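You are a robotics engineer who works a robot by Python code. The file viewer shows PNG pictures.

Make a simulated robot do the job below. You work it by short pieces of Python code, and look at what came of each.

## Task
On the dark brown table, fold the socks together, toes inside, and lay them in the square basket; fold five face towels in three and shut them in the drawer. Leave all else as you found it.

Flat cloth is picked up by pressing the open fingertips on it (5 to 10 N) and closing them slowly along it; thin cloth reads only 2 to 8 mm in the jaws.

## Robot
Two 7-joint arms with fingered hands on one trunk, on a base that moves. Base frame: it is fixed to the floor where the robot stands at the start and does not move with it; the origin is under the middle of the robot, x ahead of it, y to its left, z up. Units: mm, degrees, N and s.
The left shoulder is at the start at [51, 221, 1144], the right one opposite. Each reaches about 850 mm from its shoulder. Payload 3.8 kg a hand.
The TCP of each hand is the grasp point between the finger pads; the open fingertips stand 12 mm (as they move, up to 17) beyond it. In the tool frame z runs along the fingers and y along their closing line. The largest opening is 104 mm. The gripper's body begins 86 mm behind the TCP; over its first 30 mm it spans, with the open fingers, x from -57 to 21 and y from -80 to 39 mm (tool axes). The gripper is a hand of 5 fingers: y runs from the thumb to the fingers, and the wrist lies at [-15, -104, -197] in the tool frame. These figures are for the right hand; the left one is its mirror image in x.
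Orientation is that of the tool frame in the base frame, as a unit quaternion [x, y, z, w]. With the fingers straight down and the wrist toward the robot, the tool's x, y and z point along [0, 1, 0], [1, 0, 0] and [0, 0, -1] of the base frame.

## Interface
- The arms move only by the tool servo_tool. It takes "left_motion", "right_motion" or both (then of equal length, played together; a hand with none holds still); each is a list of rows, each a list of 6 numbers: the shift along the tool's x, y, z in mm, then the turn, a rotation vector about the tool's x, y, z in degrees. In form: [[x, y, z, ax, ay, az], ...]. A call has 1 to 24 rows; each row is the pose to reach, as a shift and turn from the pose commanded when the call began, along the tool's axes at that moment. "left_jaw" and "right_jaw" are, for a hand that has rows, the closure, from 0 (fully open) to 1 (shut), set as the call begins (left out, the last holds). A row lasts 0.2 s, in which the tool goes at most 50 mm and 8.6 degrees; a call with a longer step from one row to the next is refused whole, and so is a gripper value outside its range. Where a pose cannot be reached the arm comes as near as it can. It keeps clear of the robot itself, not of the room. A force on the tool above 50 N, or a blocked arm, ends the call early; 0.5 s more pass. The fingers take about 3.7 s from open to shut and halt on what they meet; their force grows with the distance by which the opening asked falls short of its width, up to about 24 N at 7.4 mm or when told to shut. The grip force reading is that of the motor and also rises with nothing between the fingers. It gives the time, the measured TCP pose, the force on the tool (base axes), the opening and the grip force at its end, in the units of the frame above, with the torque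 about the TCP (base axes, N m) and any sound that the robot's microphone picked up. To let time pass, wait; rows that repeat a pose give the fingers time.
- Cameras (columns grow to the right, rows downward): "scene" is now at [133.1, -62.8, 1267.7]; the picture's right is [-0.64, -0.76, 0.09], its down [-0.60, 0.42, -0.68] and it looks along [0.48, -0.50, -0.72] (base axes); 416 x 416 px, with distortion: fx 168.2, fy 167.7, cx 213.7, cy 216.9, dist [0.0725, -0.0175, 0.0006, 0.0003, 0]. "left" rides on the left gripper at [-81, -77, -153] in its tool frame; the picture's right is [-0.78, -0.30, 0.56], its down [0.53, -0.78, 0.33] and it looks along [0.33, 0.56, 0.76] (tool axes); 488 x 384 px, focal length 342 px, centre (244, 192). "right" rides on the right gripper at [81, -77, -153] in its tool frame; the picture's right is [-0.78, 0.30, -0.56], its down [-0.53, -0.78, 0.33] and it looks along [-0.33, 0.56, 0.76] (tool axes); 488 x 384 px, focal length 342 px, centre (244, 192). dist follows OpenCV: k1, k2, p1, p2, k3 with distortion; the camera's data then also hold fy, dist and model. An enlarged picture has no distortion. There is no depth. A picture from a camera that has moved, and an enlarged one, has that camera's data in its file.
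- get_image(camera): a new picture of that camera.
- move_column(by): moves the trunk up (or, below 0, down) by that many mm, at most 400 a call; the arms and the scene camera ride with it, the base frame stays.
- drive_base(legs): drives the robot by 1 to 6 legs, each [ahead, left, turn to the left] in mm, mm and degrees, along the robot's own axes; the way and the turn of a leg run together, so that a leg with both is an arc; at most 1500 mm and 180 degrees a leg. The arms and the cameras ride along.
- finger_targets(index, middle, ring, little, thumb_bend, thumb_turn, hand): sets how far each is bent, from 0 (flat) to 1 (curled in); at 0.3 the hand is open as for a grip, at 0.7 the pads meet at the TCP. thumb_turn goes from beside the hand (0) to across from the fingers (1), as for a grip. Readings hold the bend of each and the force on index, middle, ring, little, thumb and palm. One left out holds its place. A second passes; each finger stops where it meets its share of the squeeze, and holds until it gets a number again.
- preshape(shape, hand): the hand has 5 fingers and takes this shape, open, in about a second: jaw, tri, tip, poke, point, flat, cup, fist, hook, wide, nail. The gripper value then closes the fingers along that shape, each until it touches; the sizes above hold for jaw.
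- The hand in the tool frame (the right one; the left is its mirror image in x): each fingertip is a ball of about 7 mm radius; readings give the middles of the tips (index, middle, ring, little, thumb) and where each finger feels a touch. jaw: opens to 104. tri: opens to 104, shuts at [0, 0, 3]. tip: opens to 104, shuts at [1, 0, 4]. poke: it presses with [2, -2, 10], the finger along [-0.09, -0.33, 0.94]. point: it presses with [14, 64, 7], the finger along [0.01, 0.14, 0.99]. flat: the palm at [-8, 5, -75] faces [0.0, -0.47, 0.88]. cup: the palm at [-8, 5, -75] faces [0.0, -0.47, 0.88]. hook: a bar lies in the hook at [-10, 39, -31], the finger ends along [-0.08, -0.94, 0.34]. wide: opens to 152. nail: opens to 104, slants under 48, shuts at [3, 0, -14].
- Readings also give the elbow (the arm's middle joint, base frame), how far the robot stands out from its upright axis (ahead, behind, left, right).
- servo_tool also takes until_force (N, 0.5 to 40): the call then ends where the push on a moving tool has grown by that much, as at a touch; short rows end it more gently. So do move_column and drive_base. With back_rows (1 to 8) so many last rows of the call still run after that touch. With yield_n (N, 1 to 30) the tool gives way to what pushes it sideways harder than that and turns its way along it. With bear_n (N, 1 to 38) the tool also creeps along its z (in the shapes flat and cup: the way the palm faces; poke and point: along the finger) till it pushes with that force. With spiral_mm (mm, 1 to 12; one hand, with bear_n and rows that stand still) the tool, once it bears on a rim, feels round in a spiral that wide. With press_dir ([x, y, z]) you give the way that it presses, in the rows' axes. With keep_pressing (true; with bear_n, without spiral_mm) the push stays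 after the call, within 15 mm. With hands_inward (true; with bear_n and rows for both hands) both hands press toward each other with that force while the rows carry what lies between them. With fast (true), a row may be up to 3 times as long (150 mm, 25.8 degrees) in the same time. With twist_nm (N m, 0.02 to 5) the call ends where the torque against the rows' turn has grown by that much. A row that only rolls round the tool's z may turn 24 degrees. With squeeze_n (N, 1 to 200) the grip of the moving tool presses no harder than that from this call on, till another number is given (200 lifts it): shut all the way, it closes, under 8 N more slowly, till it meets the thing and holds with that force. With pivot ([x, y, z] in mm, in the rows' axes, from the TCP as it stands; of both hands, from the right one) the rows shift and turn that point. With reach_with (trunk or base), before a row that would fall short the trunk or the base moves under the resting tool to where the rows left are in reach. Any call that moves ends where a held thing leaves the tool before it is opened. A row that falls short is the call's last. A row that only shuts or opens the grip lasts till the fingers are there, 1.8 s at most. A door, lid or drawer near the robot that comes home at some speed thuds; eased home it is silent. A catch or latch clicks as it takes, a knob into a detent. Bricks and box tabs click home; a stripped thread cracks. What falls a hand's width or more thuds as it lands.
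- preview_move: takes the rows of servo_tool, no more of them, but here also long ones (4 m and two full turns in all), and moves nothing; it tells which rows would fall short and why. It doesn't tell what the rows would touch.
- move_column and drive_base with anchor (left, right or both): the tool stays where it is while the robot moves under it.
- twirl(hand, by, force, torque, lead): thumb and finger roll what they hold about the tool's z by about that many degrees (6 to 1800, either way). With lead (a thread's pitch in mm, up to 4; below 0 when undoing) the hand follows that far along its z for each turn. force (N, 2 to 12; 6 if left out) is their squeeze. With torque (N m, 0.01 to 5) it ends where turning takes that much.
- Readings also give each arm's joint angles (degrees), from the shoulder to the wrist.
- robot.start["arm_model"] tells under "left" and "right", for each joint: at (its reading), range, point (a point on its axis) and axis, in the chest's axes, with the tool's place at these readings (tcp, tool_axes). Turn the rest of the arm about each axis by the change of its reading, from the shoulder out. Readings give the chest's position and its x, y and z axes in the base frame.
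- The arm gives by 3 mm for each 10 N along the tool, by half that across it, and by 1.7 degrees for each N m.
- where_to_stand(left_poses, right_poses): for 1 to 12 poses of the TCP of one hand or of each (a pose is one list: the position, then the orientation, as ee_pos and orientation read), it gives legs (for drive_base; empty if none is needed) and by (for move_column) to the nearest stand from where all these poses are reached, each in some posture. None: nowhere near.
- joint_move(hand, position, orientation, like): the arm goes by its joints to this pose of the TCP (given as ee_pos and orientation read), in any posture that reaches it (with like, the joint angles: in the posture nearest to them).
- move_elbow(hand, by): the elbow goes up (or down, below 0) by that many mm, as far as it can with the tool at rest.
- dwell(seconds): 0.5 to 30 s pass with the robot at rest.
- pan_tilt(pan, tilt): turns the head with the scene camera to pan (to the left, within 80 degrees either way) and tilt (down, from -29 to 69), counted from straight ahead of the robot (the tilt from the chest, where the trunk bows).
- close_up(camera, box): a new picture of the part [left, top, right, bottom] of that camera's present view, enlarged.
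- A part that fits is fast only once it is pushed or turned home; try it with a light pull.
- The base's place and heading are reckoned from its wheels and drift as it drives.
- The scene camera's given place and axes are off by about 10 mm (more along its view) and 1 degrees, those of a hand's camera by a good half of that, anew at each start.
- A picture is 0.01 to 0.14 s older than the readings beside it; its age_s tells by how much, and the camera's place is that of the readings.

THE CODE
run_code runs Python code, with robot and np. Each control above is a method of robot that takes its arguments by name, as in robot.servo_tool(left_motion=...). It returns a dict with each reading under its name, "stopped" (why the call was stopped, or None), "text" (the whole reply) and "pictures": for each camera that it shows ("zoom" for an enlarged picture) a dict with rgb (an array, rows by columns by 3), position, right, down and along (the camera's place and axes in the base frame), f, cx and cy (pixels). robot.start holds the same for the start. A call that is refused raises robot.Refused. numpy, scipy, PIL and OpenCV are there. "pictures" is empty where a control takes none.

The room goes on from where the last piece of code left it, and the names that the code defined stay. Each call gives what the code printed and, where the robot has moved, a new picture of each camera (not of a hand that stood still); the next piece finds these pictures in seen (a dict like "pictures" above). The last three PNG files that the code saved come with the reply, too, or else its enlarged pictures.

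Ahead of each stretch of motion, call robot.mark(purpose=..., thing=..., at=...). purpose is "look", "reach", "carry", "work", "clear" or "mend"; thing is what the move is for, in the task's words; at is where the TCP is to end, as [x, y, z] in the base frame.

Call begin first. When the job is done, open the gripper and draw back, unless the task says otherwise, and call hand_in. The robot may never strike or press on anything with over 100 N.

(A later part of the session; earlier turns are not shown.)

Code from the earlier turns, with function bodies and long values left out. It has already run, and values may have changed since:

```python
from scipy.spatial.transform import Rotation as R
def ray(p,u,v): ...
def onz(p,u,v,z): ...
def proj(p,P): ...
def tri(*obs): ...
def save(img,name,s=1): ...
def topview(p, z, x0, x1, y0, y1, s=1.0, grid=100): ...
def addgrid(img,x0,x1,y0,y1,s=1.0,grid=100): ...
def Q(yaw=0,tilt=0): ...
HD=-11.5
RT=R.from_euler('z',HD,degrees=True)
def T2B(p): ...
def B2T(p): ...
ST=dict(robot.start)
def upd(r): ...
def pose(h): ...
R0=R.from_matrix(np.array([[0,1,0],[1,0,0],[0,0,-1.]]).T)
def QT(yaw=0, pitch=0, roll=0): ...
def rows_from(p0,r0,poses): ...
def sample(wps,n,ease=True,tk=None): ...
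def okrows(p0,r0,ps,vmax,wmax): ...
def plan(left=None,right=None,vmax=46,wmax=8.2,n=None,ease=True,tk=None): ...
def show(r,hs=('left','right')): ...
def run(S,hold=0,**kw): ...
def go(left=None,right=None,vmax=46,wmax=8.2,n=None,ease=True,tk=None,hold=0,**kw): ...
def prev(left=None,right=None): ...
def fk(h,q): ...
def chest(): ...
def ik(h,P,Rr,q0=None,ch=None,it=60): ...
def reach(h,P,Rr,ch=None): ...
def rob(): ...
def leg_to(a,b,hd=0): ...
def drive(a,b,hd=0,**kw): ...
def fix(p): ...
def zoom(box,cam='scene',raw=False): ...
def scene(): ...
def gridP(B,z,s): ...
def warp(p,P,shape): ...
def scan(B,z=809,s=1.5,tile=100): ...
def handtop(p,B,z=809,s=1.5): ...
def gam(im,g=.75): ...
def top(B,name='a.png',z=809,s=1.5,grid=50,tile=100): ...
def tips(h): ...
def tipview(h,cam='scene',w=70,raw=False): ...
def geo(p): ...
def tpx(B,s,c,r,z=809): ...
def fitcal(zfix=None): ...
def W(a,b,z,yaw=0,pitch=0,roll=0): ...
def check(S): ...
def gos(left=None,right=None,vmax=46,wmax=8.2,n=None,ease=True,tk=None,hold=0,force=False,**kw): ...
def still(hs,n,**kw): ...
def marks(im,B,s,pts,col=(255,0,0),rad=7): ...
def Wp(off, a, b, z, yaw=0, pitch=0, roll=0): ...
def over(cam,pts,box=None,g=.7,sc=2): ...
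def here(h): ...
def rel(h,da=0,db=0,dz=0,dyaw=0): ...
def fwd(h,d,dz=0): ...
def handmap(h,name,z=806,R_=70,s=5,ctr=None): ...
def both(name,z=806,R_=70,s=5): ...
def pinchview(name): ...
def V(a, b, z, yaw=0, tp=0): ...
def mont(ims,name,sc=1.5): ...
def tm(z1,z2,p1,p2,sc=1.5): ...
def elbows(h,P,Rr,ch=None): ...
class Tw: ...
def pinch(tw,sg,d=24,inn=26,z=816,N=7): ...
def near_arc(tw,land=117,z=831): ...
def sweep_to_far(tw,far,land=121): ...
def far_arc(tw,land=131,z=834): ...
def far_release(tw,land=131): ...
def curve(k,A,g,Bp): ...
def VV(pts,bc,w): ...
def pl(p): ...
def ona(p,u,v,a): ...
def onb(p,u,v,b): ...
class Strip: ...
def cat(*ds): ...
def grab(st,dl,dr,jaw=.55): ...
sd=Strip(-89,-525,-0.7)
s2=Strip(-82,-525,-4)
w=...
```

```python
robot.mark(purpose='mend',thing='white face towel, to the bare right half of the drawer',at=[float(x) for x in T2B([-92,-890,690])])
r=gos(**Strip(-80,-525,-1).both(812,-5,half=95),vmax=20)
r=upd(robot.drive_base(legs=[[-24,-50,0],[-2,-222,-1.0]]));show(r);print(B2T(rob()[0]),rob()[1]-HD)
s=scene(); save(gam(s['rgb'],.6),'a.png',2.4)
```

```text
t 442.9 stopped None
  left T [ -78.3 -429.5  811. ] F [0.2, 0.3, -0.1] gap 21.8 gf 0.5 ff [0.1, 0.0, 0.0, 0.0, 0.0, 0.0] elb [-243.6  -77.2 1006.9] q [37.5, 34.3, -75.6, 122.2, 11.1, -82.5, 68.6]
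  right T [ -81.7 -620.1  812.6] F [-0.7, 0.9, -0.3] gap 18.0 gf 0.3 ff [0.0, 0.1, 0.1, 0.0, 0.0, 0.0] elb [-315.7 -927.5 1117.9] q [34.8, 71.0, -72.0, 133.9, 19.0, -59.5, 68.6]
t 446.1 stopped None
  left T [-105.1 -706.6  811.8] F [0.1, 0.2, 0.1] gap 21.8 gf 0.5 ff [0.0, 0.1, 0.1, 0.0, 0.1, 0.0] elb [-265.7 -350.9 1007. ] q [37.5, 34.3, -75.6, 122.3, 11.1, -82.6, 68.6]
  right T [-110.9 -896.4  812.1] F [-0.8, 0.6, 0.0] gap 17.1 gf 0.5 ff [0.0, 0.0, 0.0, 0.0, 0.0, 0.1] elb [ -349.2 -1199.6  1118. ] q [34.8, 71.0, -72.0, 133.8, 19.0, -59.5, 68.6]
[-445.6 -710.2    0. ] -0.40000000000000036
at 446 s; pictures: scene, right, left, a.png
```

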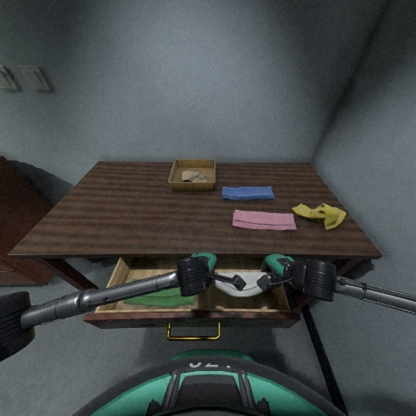

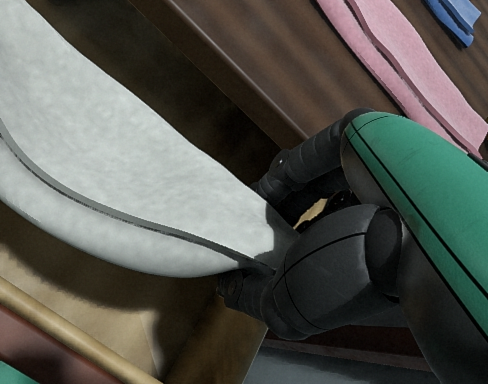

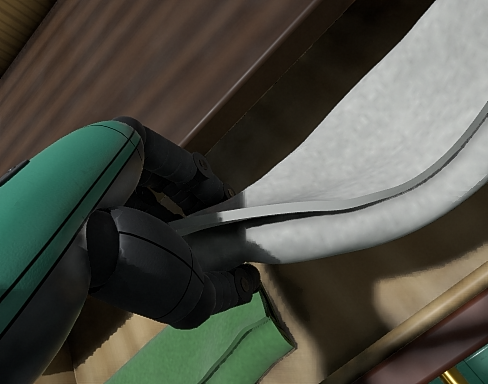

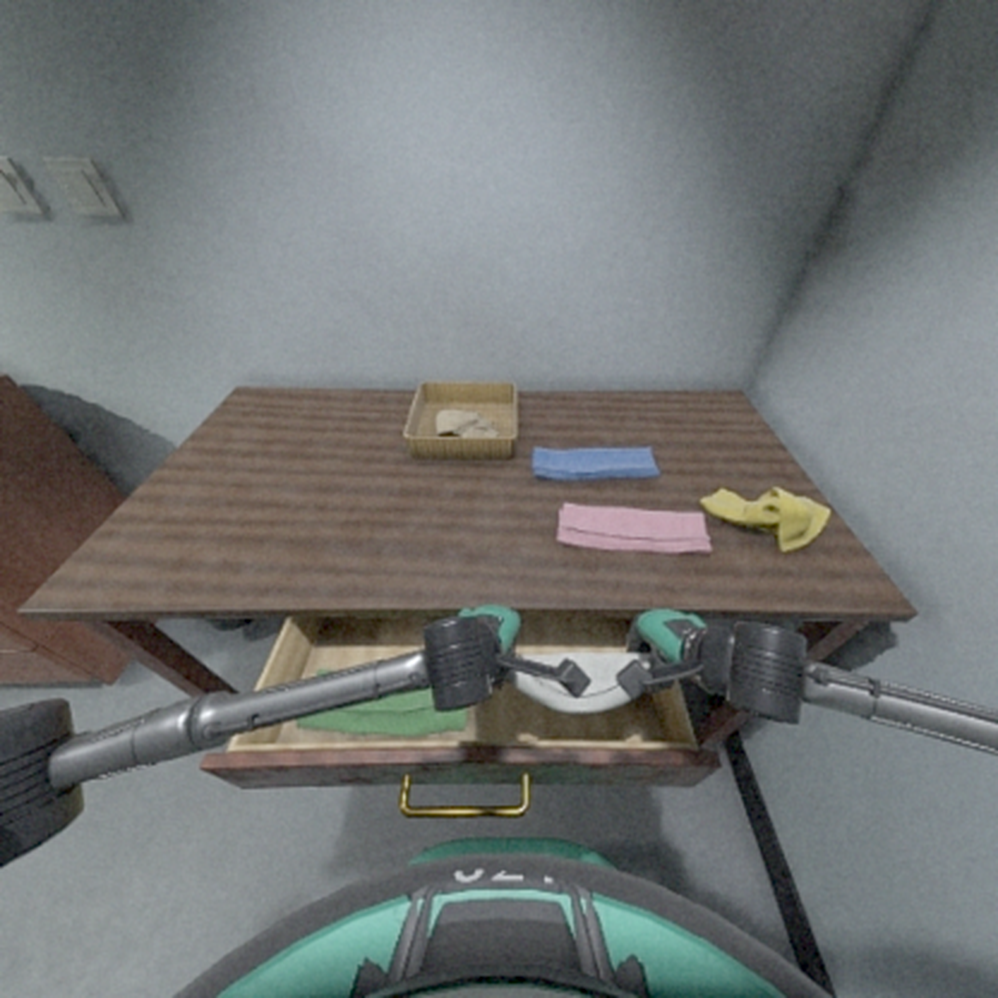

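```python
for u,v in[(20,610),(916,612),(236,388),(744,390),(560,609)]:
    print(B2T(onz(s,u/2.4,v/2.4,801)))
print('inner corners',B2T(onz(s,238/2.4,738/2.4,758)),B2T(onz(s,689/2.4,742/2.4,758)))
print('bar',B2T(onz(s,405/2.4,812/2.4,708)),B2T(onz(s,527/2.4,812/2.4,708)))
top((-260,20,-1000,-340),'a.png',684,2,50,100);
```

```text
[ 15.4   0.6 801. ]
[   -6.1 -1317.5   801. ]
[683.8  -3.5 801. ]
[  665.5 -1341.8   801. ]
[  -2.2 -793.4  801. ]
inner corners [-157.5 -362.8  758. ] [-173.  -947.1  758. ]
bar [-234.2 -581.   708. ] [-237.2 -735.5  708. ]
at 446 s; pictures: a.png
```

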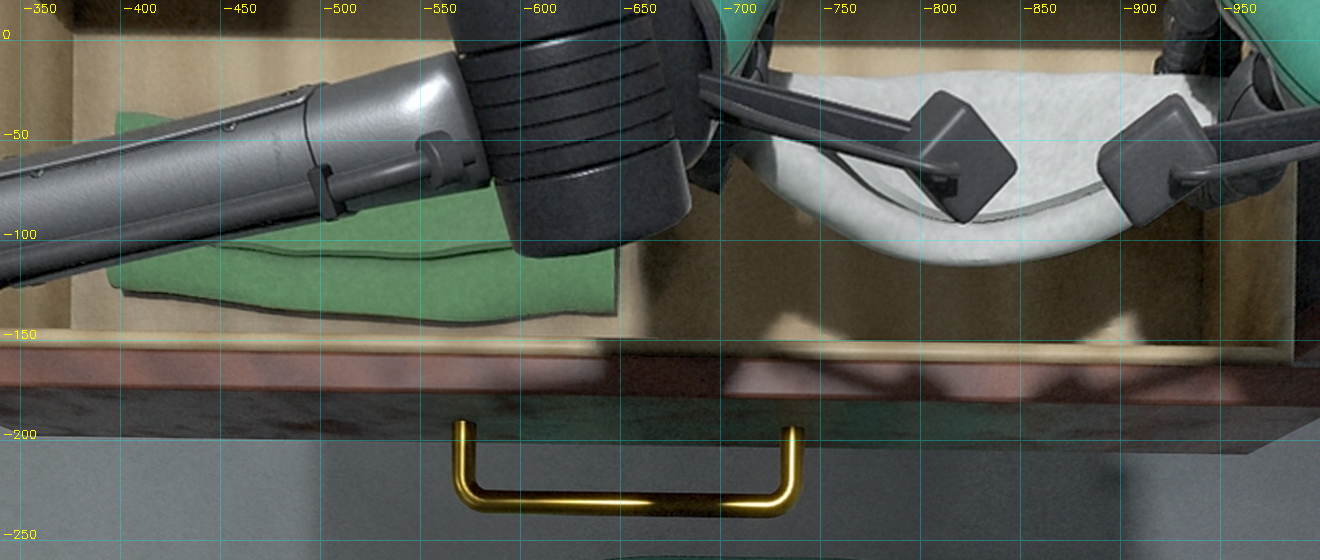

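```python
sr=Strip(-93,-790,-1)
r=gos(**cat(Strip(-95,-792,-1).both(770,-7,half=95),sr.both(690,-5,half=95)),vmax=20)
r=gos(**sr.both(676,-4,half=96),vmax=4,ease=False,until_force=3)
r=gos(**sr.both(689,-4,half=96),n=3,ease=False,hold=8,left_jaw=.08,right_jaw=.08)
pinchview('b.png')
save(gam(zoom([185,240,315,370])['rgb'],.6),'a.png',2)
```

```text
t 448.0 stopped None
  left T [ -91.3 -695.   690.1] F [0.3, 0.4, 0.3] gap 21.8 gf 0.0 ff [0.1, 0.1, 0.0, 0.0, 0.1, 0.0] elb [-286.5 -364.4  986.1] q [31.5, 31.2, -79.2, 101.9, 2.8, -64.3, 71.1]
  right T [ -94.5 -883.9  690.1] F [-0.6, 0.7, 0.1] gap 17.1 gf 0.3 ff [0.0, 0.1, 0.0, 0.0, 0.0, 0.0] elb [ -336.8 -1159.3  1050. ] q [27.8, 56.0, -74.9, 110.8, 7.1, -49.2, 69.9]
t 449.4 stopped stopped in row 4 (right hand): the force on the tool changed by as much as was asked; the commanded pose now lies on the row's line, as far along as the tool got
  left T [ -90.9 -693.9  682.7] F [0.5, 0.4, 1.0] gap 21.8 gf 0.6 ff [0.5, 0.0, 0.0, 0.0, 0.0, 0.0] elb [-290.3 -364.9  982.9] q [30.6, 31.1, -79.3, 100.9, 0.7, -62.8, 72.0]
  right T [ -94.9 -885.1  682.6] F [-0.5, 0.7, 0.4] gap 16.5 gf 0.7 ff [0.0, 0.0, 0.0, 0.0, 0.1, 0.1] elb [ -339.4 -1157.6  1045.9] q [26.7, 55.4, -74.7, 109.4, 5.1, -48.0, 70.8]
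t 451.6 stopped None
  left T [ -91.6 -694.3  688.6] F [0.1, 0.3, 0.2] gap 96.9 gf 0.1 ff [0.0, 0.1, 0.0, 0.1, 0.1, 0.0] elb [-290.8 -363.3  983.9] q [30.7, 31.5, -79.0, 102.1, 1.2, -63.7, 71.7]
  right T [ -94.9 -886.6  688.6] F [-0.7, 0.8, 0.0] gap 96.6 gf 0.1 ff [0.1, 0.0, 0.0, 0.0, 0.1, 0.0] elb [ -340.8 -1160.1  1049.9] q [26.6, 56.3, -74.4, 110.8, 4.8, -48.3, 71.0]
at 452 s; pictures: scene, right, left, b.png, a.png
```

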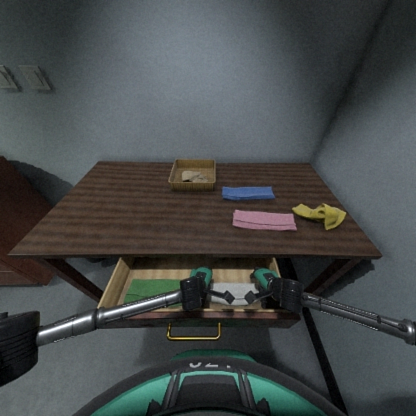

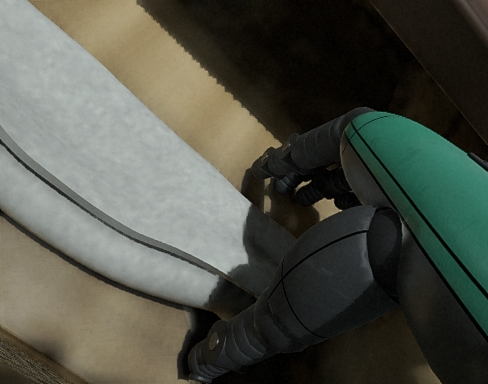

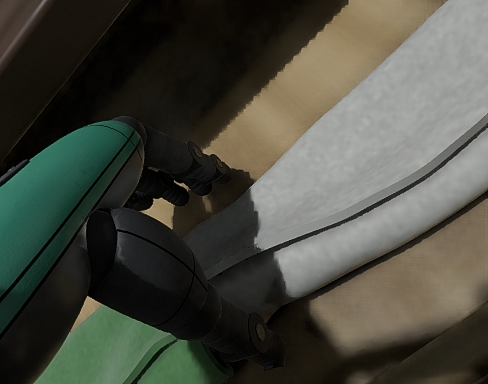

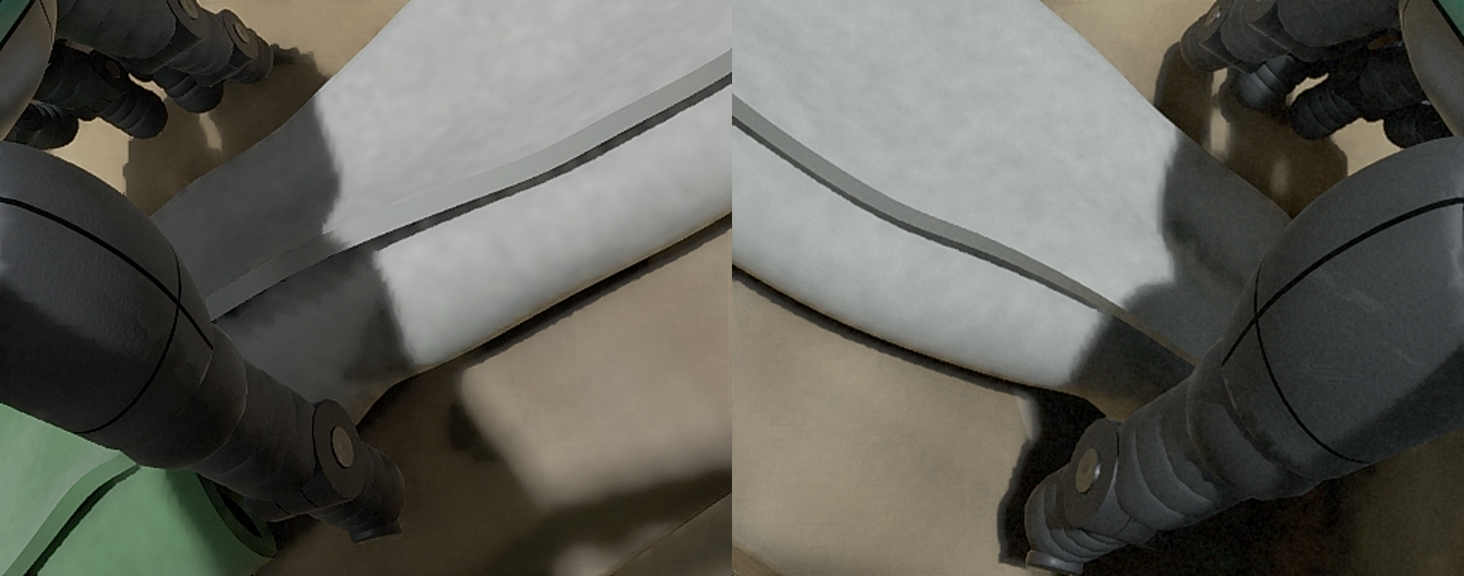

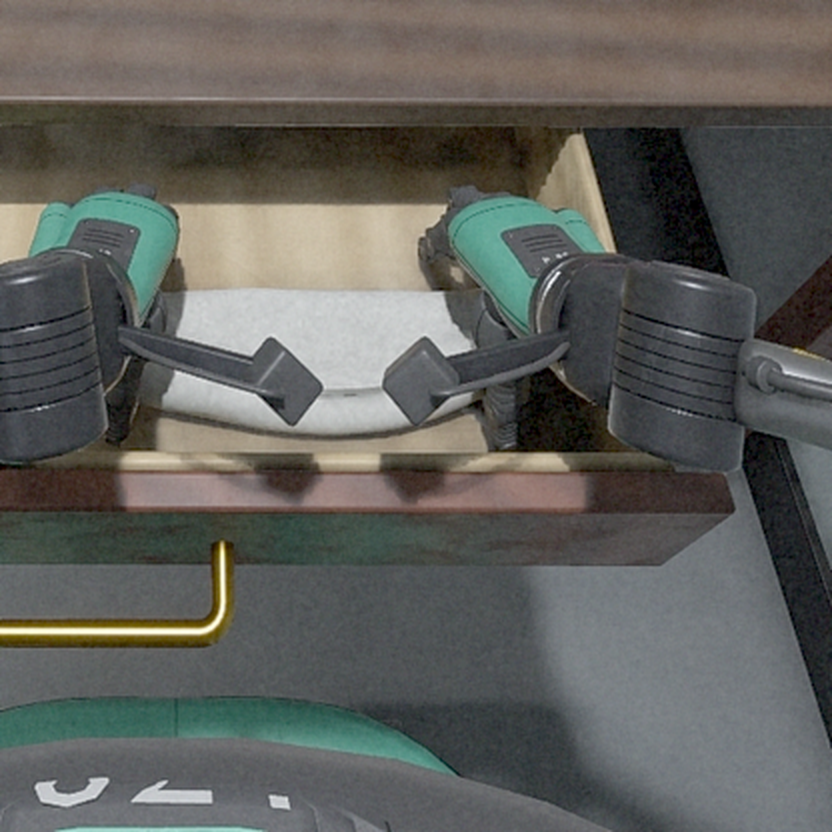

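```python
robot.mark(purpose='work',thing='white face towel, smooth flat',at=[float(x) for x in sr.P('right',695)[0]])
sp=Strip(-93,-790,-1)
r=gos(**sp.both(730,-2,half=98),vmax=16)
r=still(['left','right'],9,left_jaw=.76,right_jaw=.76)
both('c.png',692,80,4)
r=gos(**sp.both(688,0,half=98),vmax=6,ease=False,until_force=2.5)
pinchview('b.png')
```

```text
t 452.8 stopped None
  left T [ -91.4 -691.2  730.3] F [0.4, 0.6, 0.1] gap 96.9 gf 0.1 ff [0.1, 0.1, 0.0, 0.0, 0.0, 0.0] elb [-291.2 -350.9  991.9] q [31.1, 34.3, -77.4, 110.4, 0.7, -69.1, 70.8]
  right T [ -94.8 -887.6  730. ] F [-0.6, 0.5, 0.0] gap 96.6 gf 0.2 ff [0.1, 0.0, 0.0, 0.0, 0.0, 0.1] elb [ -346.  -1174.6  1067.1] q [26.7, 60.8, -72.4, 119.0, 5.0, -52.0, 71.3]
t 456.2 stopped None
  left T [ -91.4 -691.5  730.2] F [0.5, 0.5, 0.0] gap 24.6 gf 0.1 ff [0.1, 0.0, 0.0, 0.0, 0.0, 0.1] elb [-291.3 -351.   991. ] q [31.1, 34.2, -77.5, 110.3, 0.8, -69.1, 70.8]
  right T [ -94.3 -887.6  729.9] F [-0.7, 0.8, 0.1] gap 23.5 gf 0.0 ff [0.0, 0.1, 0.1, 0.0, 0.0, 0.0] elb [ -346.  -1174.6  1067.1] q [26.7, 60.8, -72.4, 118.9, 5.1, -51.9, 71.2]
t 458.5 stopped stopped in row 8 (right hand): the force on the tool changed by as much as was asked; the commanded pose now lies on the row's line, as far along as the tool got
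  left T [ -91.2 -692.5  695.4] F [0.1, 0.3, 0.7] gap 25.5 gf 0.1 ff [0.0, 0.0, 0.1, 0.0, 0.0, 0.1] elb [-295.7 -359.1  983.9] q [29.7, 32.4, -79.7, 104.2, -4.6, -64.2, 74.2]
  right T [ -94.4 -887.7  695.3] F [-0.9, 1.0, 1.8] gap 24.1 gf 0.1 ff [0.0, 0.0, 0.0, 0.0, 0.0, 0.0] elb [ -350.2 -1164.   1050. ] q [23.4, 57.4, -72.5, 112.7, -1.7, -48.1, 74.1]
at 459 s; pictures: scene, right, left, c.png, b.png
```

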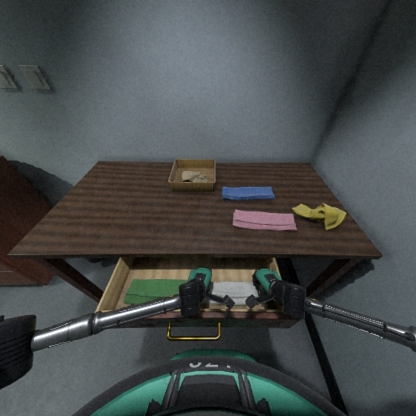

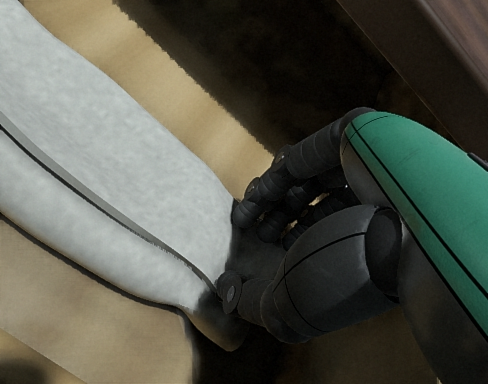

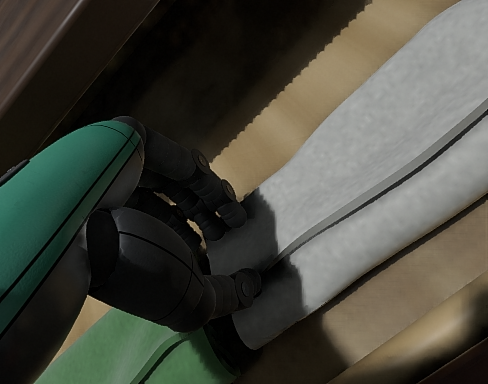

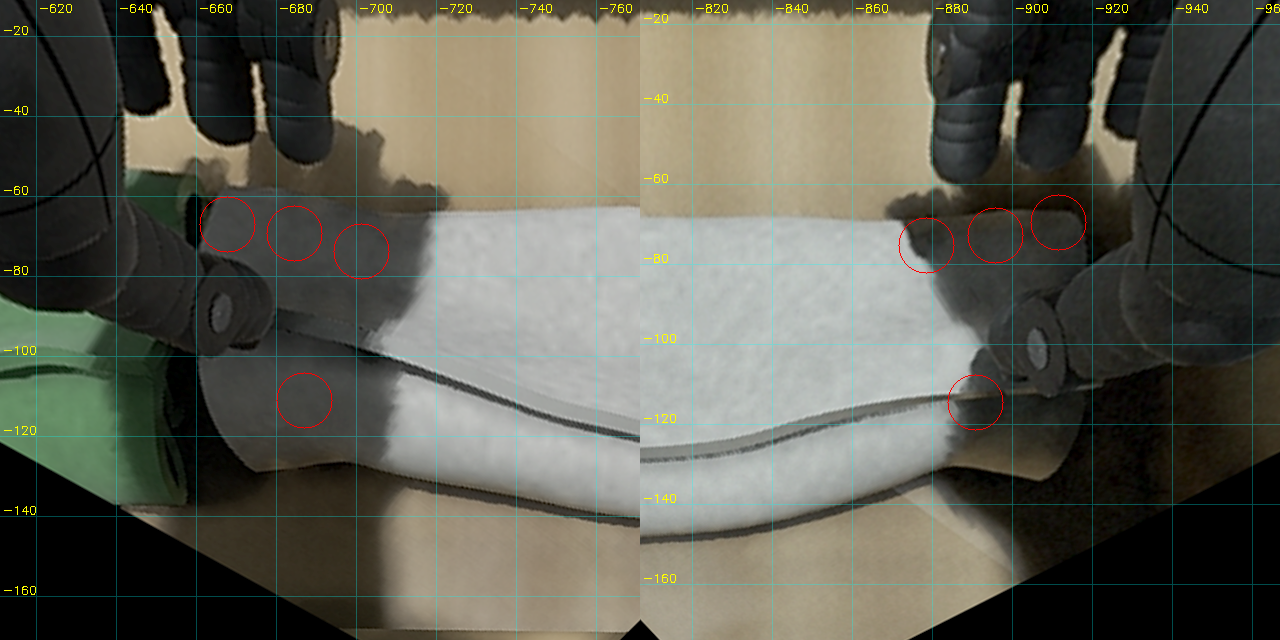

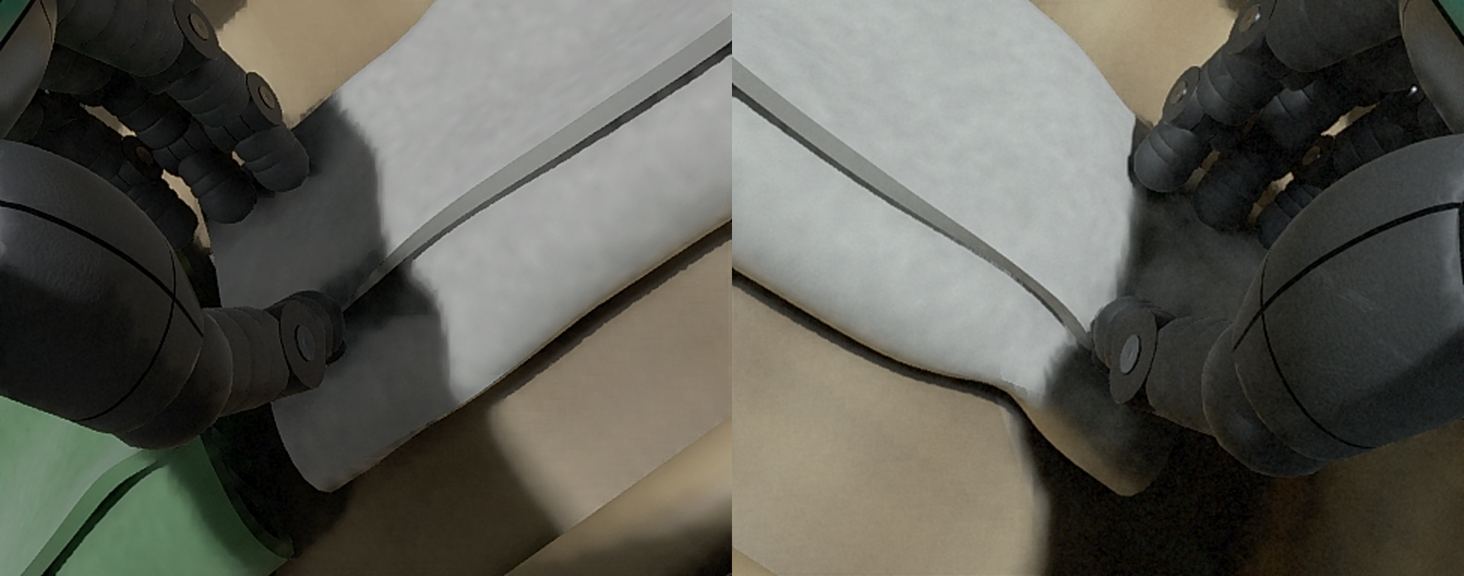

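```python
r=still(['left','right'],5,bear_n=2,left_jaw=.7,right_jaw=.6)
pinchview('b.png')
robot.mark(purpose='clear',thing='white face towel',at=[float(x) for x in Strip(-85,-790,-1).P('right',850)[0]])
r=gos(**cat(sp.both(740,-2,half=98),Strip(-85,-790,-1).both(835,-4,half=98),Strip(0,-810,-1).both(875,-2,half=104)),vmax=30)
top((-200,0,-980,-360),'a.png',686,2.2,50,100);
top((50,450,-1340,-720),'c.png',812,2,50,100);
```

```text
t 460.4 stopped None
  left T [ -91.3 -692.6  692.3] F [0.4, 0.3, 1.4] gap 21.8 gf 1.3 ff [0.0, 0.0, 0.0, 0.0, 0.0, 0.0] elb [-296.4 -360.3  982.9] q [29.5, 32.2, -79.8, 103.6, -4.9, -63.8, 74.3]
  right T [ -94.5 -888.4  694.1] F [-0.6, 0.8, 1.7] gap 33.6 gf 1.1 ff [0.0, 0.1, 0.0, 0.0, 0.1, 0.1] elb [ -350.3 -1163.2  1049.1] q [23.3, 57.2, -72.5, 112.4, -1.9, -47.9, 74.2]
t 463.5 stopped None
  left T [   1.7 -705.3  874.9] F [0.1, 0.5, 0.2] gap 31.0 gf 0.0 ff [0.1, 0.0, 0.0, 0.0, 0.1, 0.1] elb [-223.4 -372.7 1029.1] q [46.7, 29.1, -65.5, 111.9, 21.6, -82.5, 58.2]
  right T [  -2.7 -914.3  875.5] F [-0.6, 1.0, 0.3] gap 40.0 gf 0.1 ff [0.0, 0.0, 0.1, 0.1, 0.0, 0.0] elb [ -315.7 -1188.6  1115.9] q [43.8, 65.6, -61.0, 122.7, 37.5, -60.8, 51.9]
at 463 s; pictures: scene, right, left, b.png, a.png, c.png
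```

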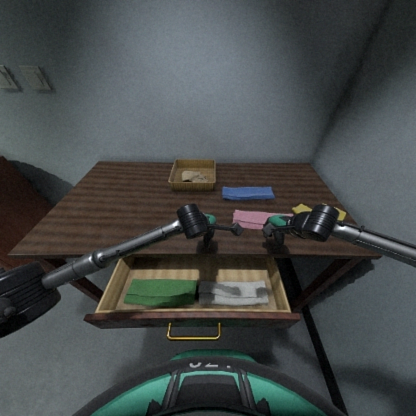

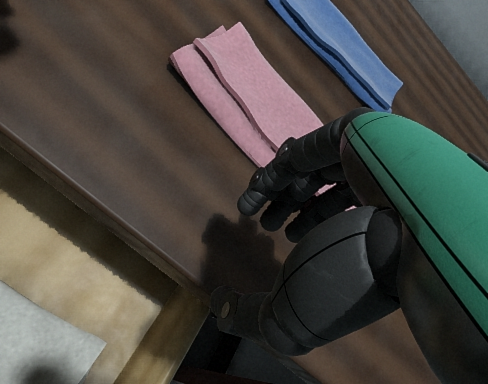

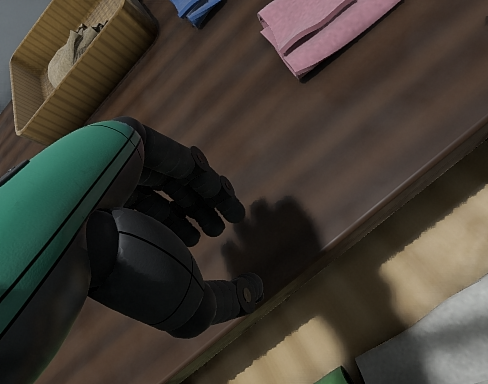

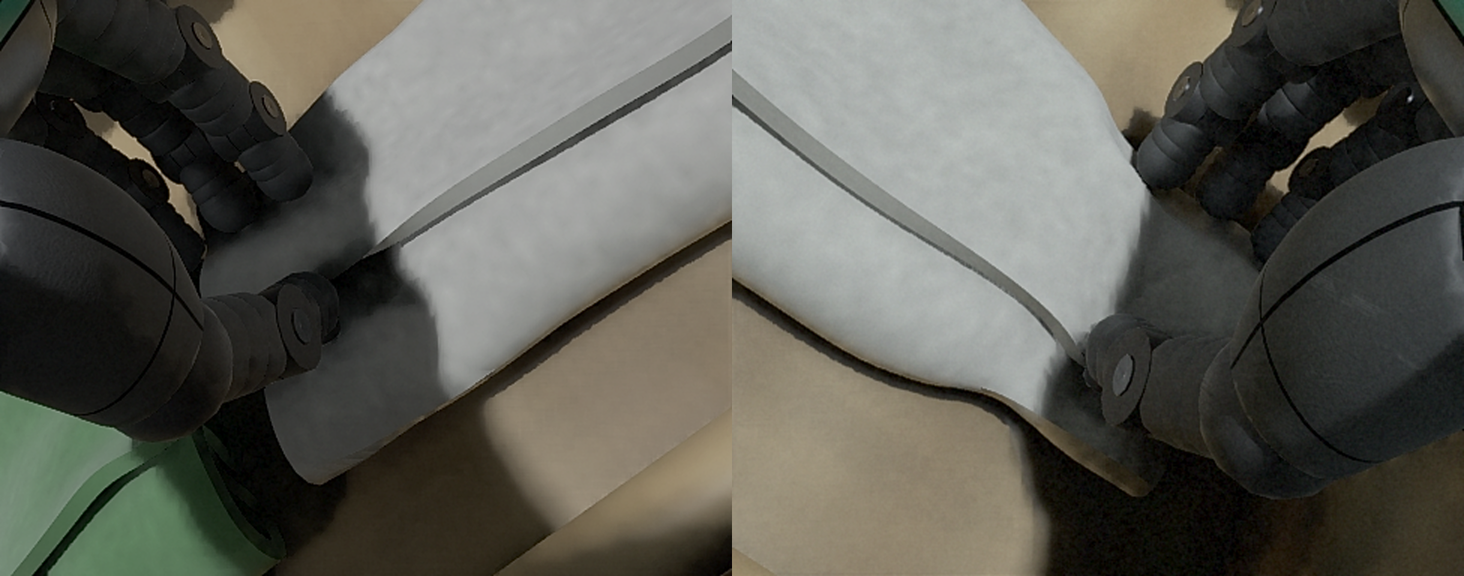

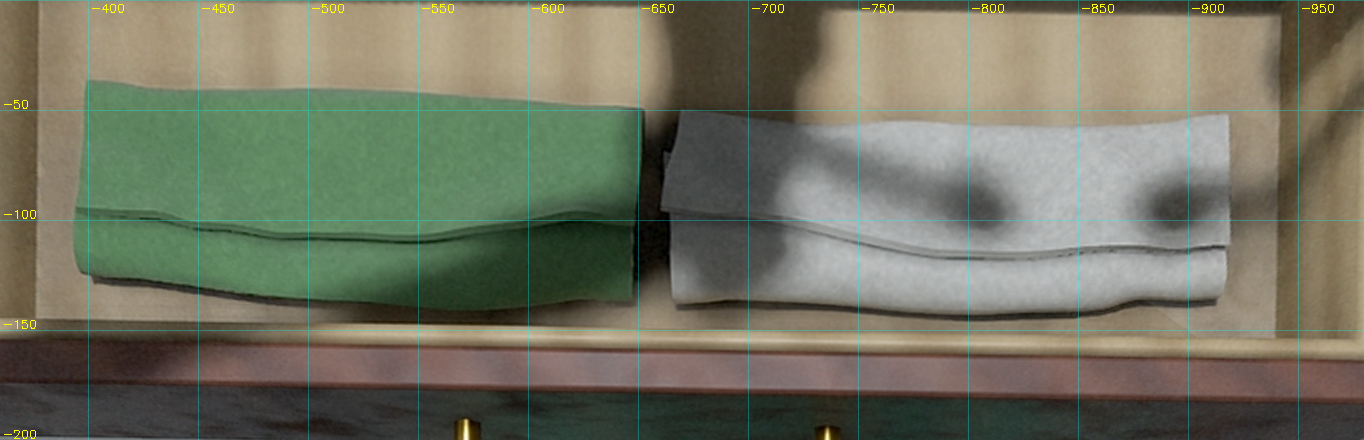

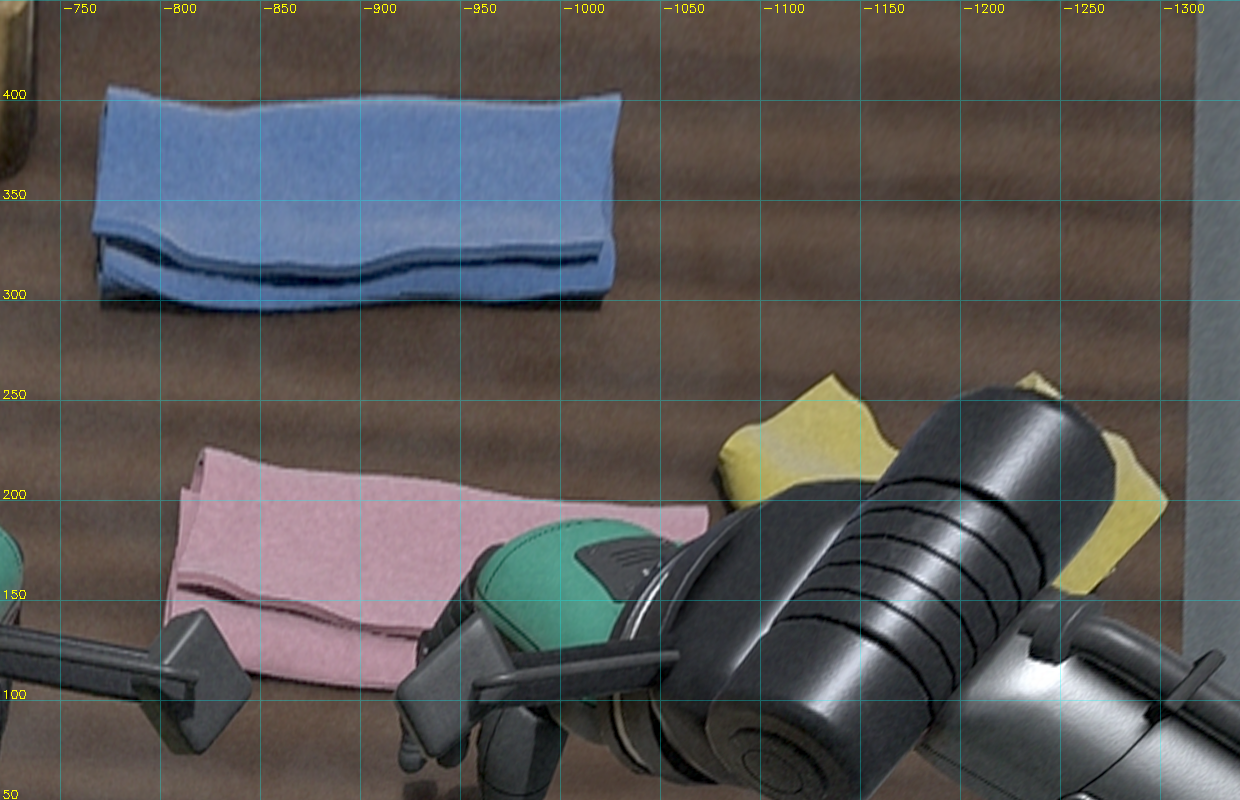

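```python
def E(h,a,b,z,pitch=0,yaw=0,tp=0):
    # end grip: thumb outside, fingers inside
    sg=-1 if h=='left' else 1
    return (T2B([a,b,z]),RT*R.from_euler('z',yaw,degrees=True)*R.from_euler('y',-tp,degrees=True)*R.from_euler('z',sg*90,degrees=True)*R.from_euler('y',-pitch,degrees=True)*R0)
Ls=[E('left',178,-825,816,15,-5),E('left',-88,-435,700,-8),E('left',-95,-695,700,-8)]
Rs=[E('right',158,-1052,816,15,-5),E('right',-92,-625,700,-8),E('right',-98,-885,700,-8)]
w=robot.where_to_stand(left_poses=[pl(p) for p in Ls],right_poses=[pl(p) for p in Rs]);print(w['text'][:300])
c,A=chest();print(B2T(c),B2T(rob()[0]))
for dz,dx in((0,0),(-100,15),(-200,40)):
    ch=(c+RT.apply([dx,0,dz]),A)
    for h,Ps in(('left',Ls),('right',Rs)):
        o=[]
        for p in Ps:
            q,e,el=ik(h,*p,None,ch,120);o.append((round(e),B2T(el).round().tolist(),q.round().tolist()))
        print(dz,h,o)
```

```text
legs: None
by: None
[-455.9 -711.  1220.9] [-445.6 -710.1    0. ]
0 left [(60, [-157.0, -590.0, 1120.0], [66.0, -9.0, -57.0, 16.0, 102.0, -61.0, -93.0]), (0, [-313.0, -240.0, 1101.0], [42.0, 64.0, -77.0, 91.0, 100.0, -46.0, -80.0]), (0, [-223.0, -354.0, 1042.0], [51.0, 34.0, -90.0, 92.0, 68.0, -44.0, -33.0])]
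0 right [(45, [-175.0, -1058.0, 1112.0], [71.0, 25.0, -55.0, 4.0, 111.0, -87.0, -118.0]), (0, [-203.0, -983.0, 1024.0], [52.0, 15.0, -90.0, 80.0, 64.0, -46.0, -27.0]), (0, [-289.0, -1156.0, 1078.0], [46.0, 55.0, -83.0, 97.0, 85.0, -43.0, -59.0])]
-100 left [(22, [-125.0, -559.0, 1040.0], [79.0, -14.0, -55.0, 7.0, 103.0, -70.0, -90.0]), (0, [-331.0, -212.0, 1052.0], [43.0, 77.0, -69.0, 109.0, 99.0, -53.0, -71.0]), (0, [-214.0, -323.0, 964.0], [53.0, 41.0, -81.0, 111.0, 66.0, -56.0, -24.0])]
-100 right [(14, [-151.0, -1066.0, 1050.0], [79.0, 26.0, -53.0, 4.0, 107.0, -96.0, -111.0]), (0, [-179.0, -1012.0, 945.0], [56.0, 21.0, -84.0, 98.0, 62.0, -59.0, -16.0]), (0, [-298.0, -1187.0, 1017.0], [47.0, 65.0, -75.0, 115.0, 83.0, -52.0, -49.0])]
-200 left [(0, [-89.0, -530.0, 962.0], [80.0, -3.0, -55.0, 34.0, 100.0, -74.0, -69.0]), (0, [-344.0, -198.0, 1007.0], [44.0, 90.0, -60.0, 124.0, 106.0, -59.0, -65.0]), (0, [-187.0, -309.0, 884.0], [56.0, 44.0, -72.0, 125.0, 70.0, -69.0, -15.0])]
-200 right [(0, [-158.0, -1120.0, 964.0], [76.0, 44.0, -52.0, 40.0, 115.0, -97.0, -89.0]), (0, [-141.0, -1022.0, 870.0], [61.0, 23.0, -78.0, 113.0, 64.0, -71.0, -7.0]), (0, [-296.0, -1207.0, 957.0], [51.0, 75.0, -65.0, 130.0, 89.0, -61.0, -42.0])]
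at 463 s; pictures: scene
```

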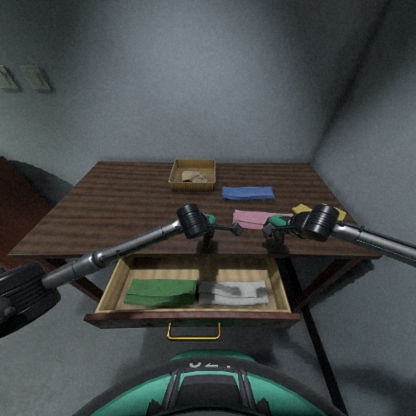

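```python
robot.mark(purpose='reach',thing='pink face towel',at=[float(x) for x in T2B([158,-1052,840])])
r=upd(robot.move_column(by=-110,anchor='both'));show(r);print(B2T(chest()[0]),ST['chest axes'],ST['stands out'])
s=scene(); save(gam(s['rgb'],.6),'a.png',2.4)
def E(h,a,b,z,pitch=0,yaw=0,tp=0,yw=90):
    sg=-1 if h=='left' else 1
    return (T2B([a,b,z]),RT*R.from_euler('z',yaw,degrees=True)*R.from_euler('y',-tp,degrees=True)*R.from_euler('z',sg*yw,degrees=True)*R.from_euler('y',-pitch,degrees=True)*R0)
for yw,tp in((90,0),(80,0),(80,8),(70,8)):
    print(yw,tp,[ (round(e),q.round().tolist()) for q,e,el in (ik('left',*E('left',178,-825,814,15,-5,tp,yw),None,None,150),ik('right',*E('right',158,-1052,814,15,-5,tp,yw),None,None,150))])
```

```text
t 465.9 stopped None
  left T [   2.  -705.3  875.4] F [0.4, 0.4, 0.0] gap 31.0 gf 0.1 ff [0.0, 0.0, 0.0, 0.0, 0.0, 0.0] elb [-162.9 -384.1  932. ] q [60.0, 26.5, -56.7, 124.9, 30.3, -102.2, 58.1]
  right T [  -2.1 -914.1  877. ] F [-0.6, 1.0, 0.4] gap 40.0 gf 0.0 ff [0.0, 0.1, 0.0, 0.0, 0.0, 0.0] elb [ -293.7 -1206.8  1040.9] q [57.7, 73.2, -49.1, 136.6, 54.1, -74.1, 51.3]
[-419.4 -711.5 1107. ] [[0.9596, -0.2019, -0.1961], [0.206, 0.9786, 0.0001], [0.1919, -0.0405, 0.9806]] [510.0, 370.0, 400.0, 570.0]
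90 0 [(2, [86.0, -12.0, -50.0, 11.0, 98.0, -72.0, -86.0]), (0, [79.0, 36.0, -50.0, 25.0, 110.0, -95.0, -101.0])]
80 0 [(0, [75.0, 1.0, -54.0, 42.0, 91.0, -62.0, -63.0]), (0, [70.0, 46.0, -47.0, 46.0, 114.0, -84.0, -87.0])]
80 8 [(0, [73.0, 7.0, -58.0, 54.0, 91.0, -55.0, -62.0]), (0, [64.0, 52.0, -46.0, 57.0, 117.0, -76.0, -91.0])]
70 8 [(0, [71.0, 12.0, -62.0, 65.0, 83.0, -46.0, -45.0]), (0, [58.0, 58.0, -44.0, 67.0, 119.0, -64.0, -82.0])]
at 466 s; pictures: scene, a.png
```

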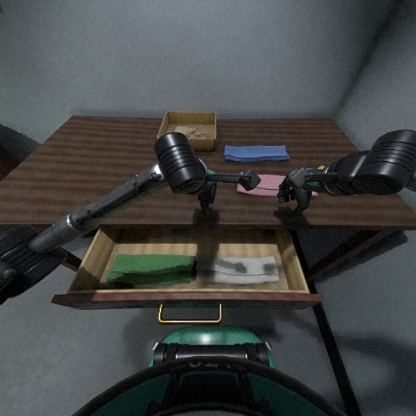

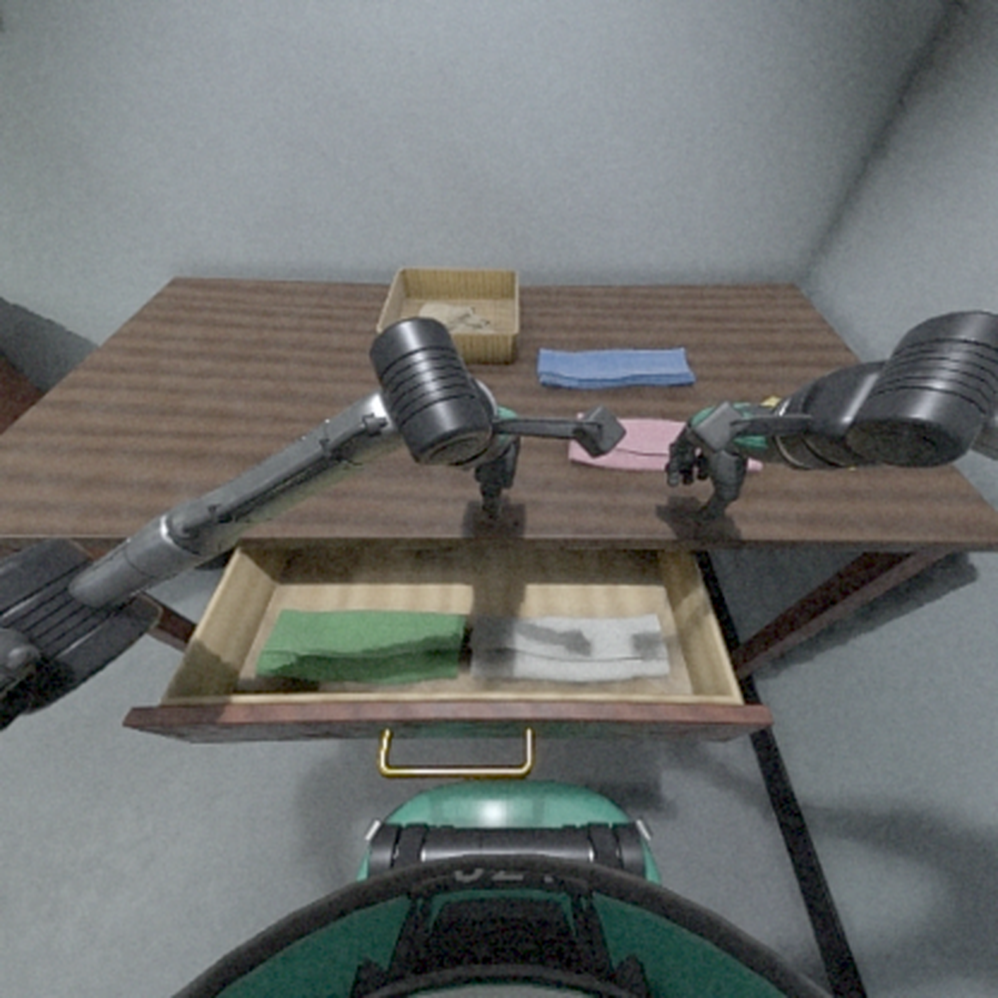

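```python
r=gos(left=[E('left',95,-770,880,8,-3,2,45),E('left',178,-822,842,15,-5,3,80)],right=[E('right',80,-985,885,8,-3,2,45),E('right',158,-1052,844,15,-5,3,80)],left_jaw=.66,right_jaw=.66)
both('b.png',810,80,4.5)
pinchview('a.png')
```

```text
t 468.8 stopped None
  left T [ 177.7 -821.9  841. ] F [0.0, 0.6, 0.1] gap 34.8 gf 0.0 ff [0.0, 0.1, 0.0, 0.1, 0.0, 0.1] elb [-110.1 -498.9  982.1] q [74.0, 3.2, -50.5, 50.3, 86.7, -63.4, -59.4]
  right T [  156.9 -1052.7   842.4] F [-0.3, 1.2, 0.0] gap 36.0 gf 0.0 ff [0.0, 0.0, 0.0, 0.0, 0.0, 0.1] elb [ -199.6 -1141.4  1003.9] q [67.9, 49.2, -42.8, 53.2, 112.6, -82.8, -84.6]
at 469 s; pictures: scene, right, left, b.png, a.png
```

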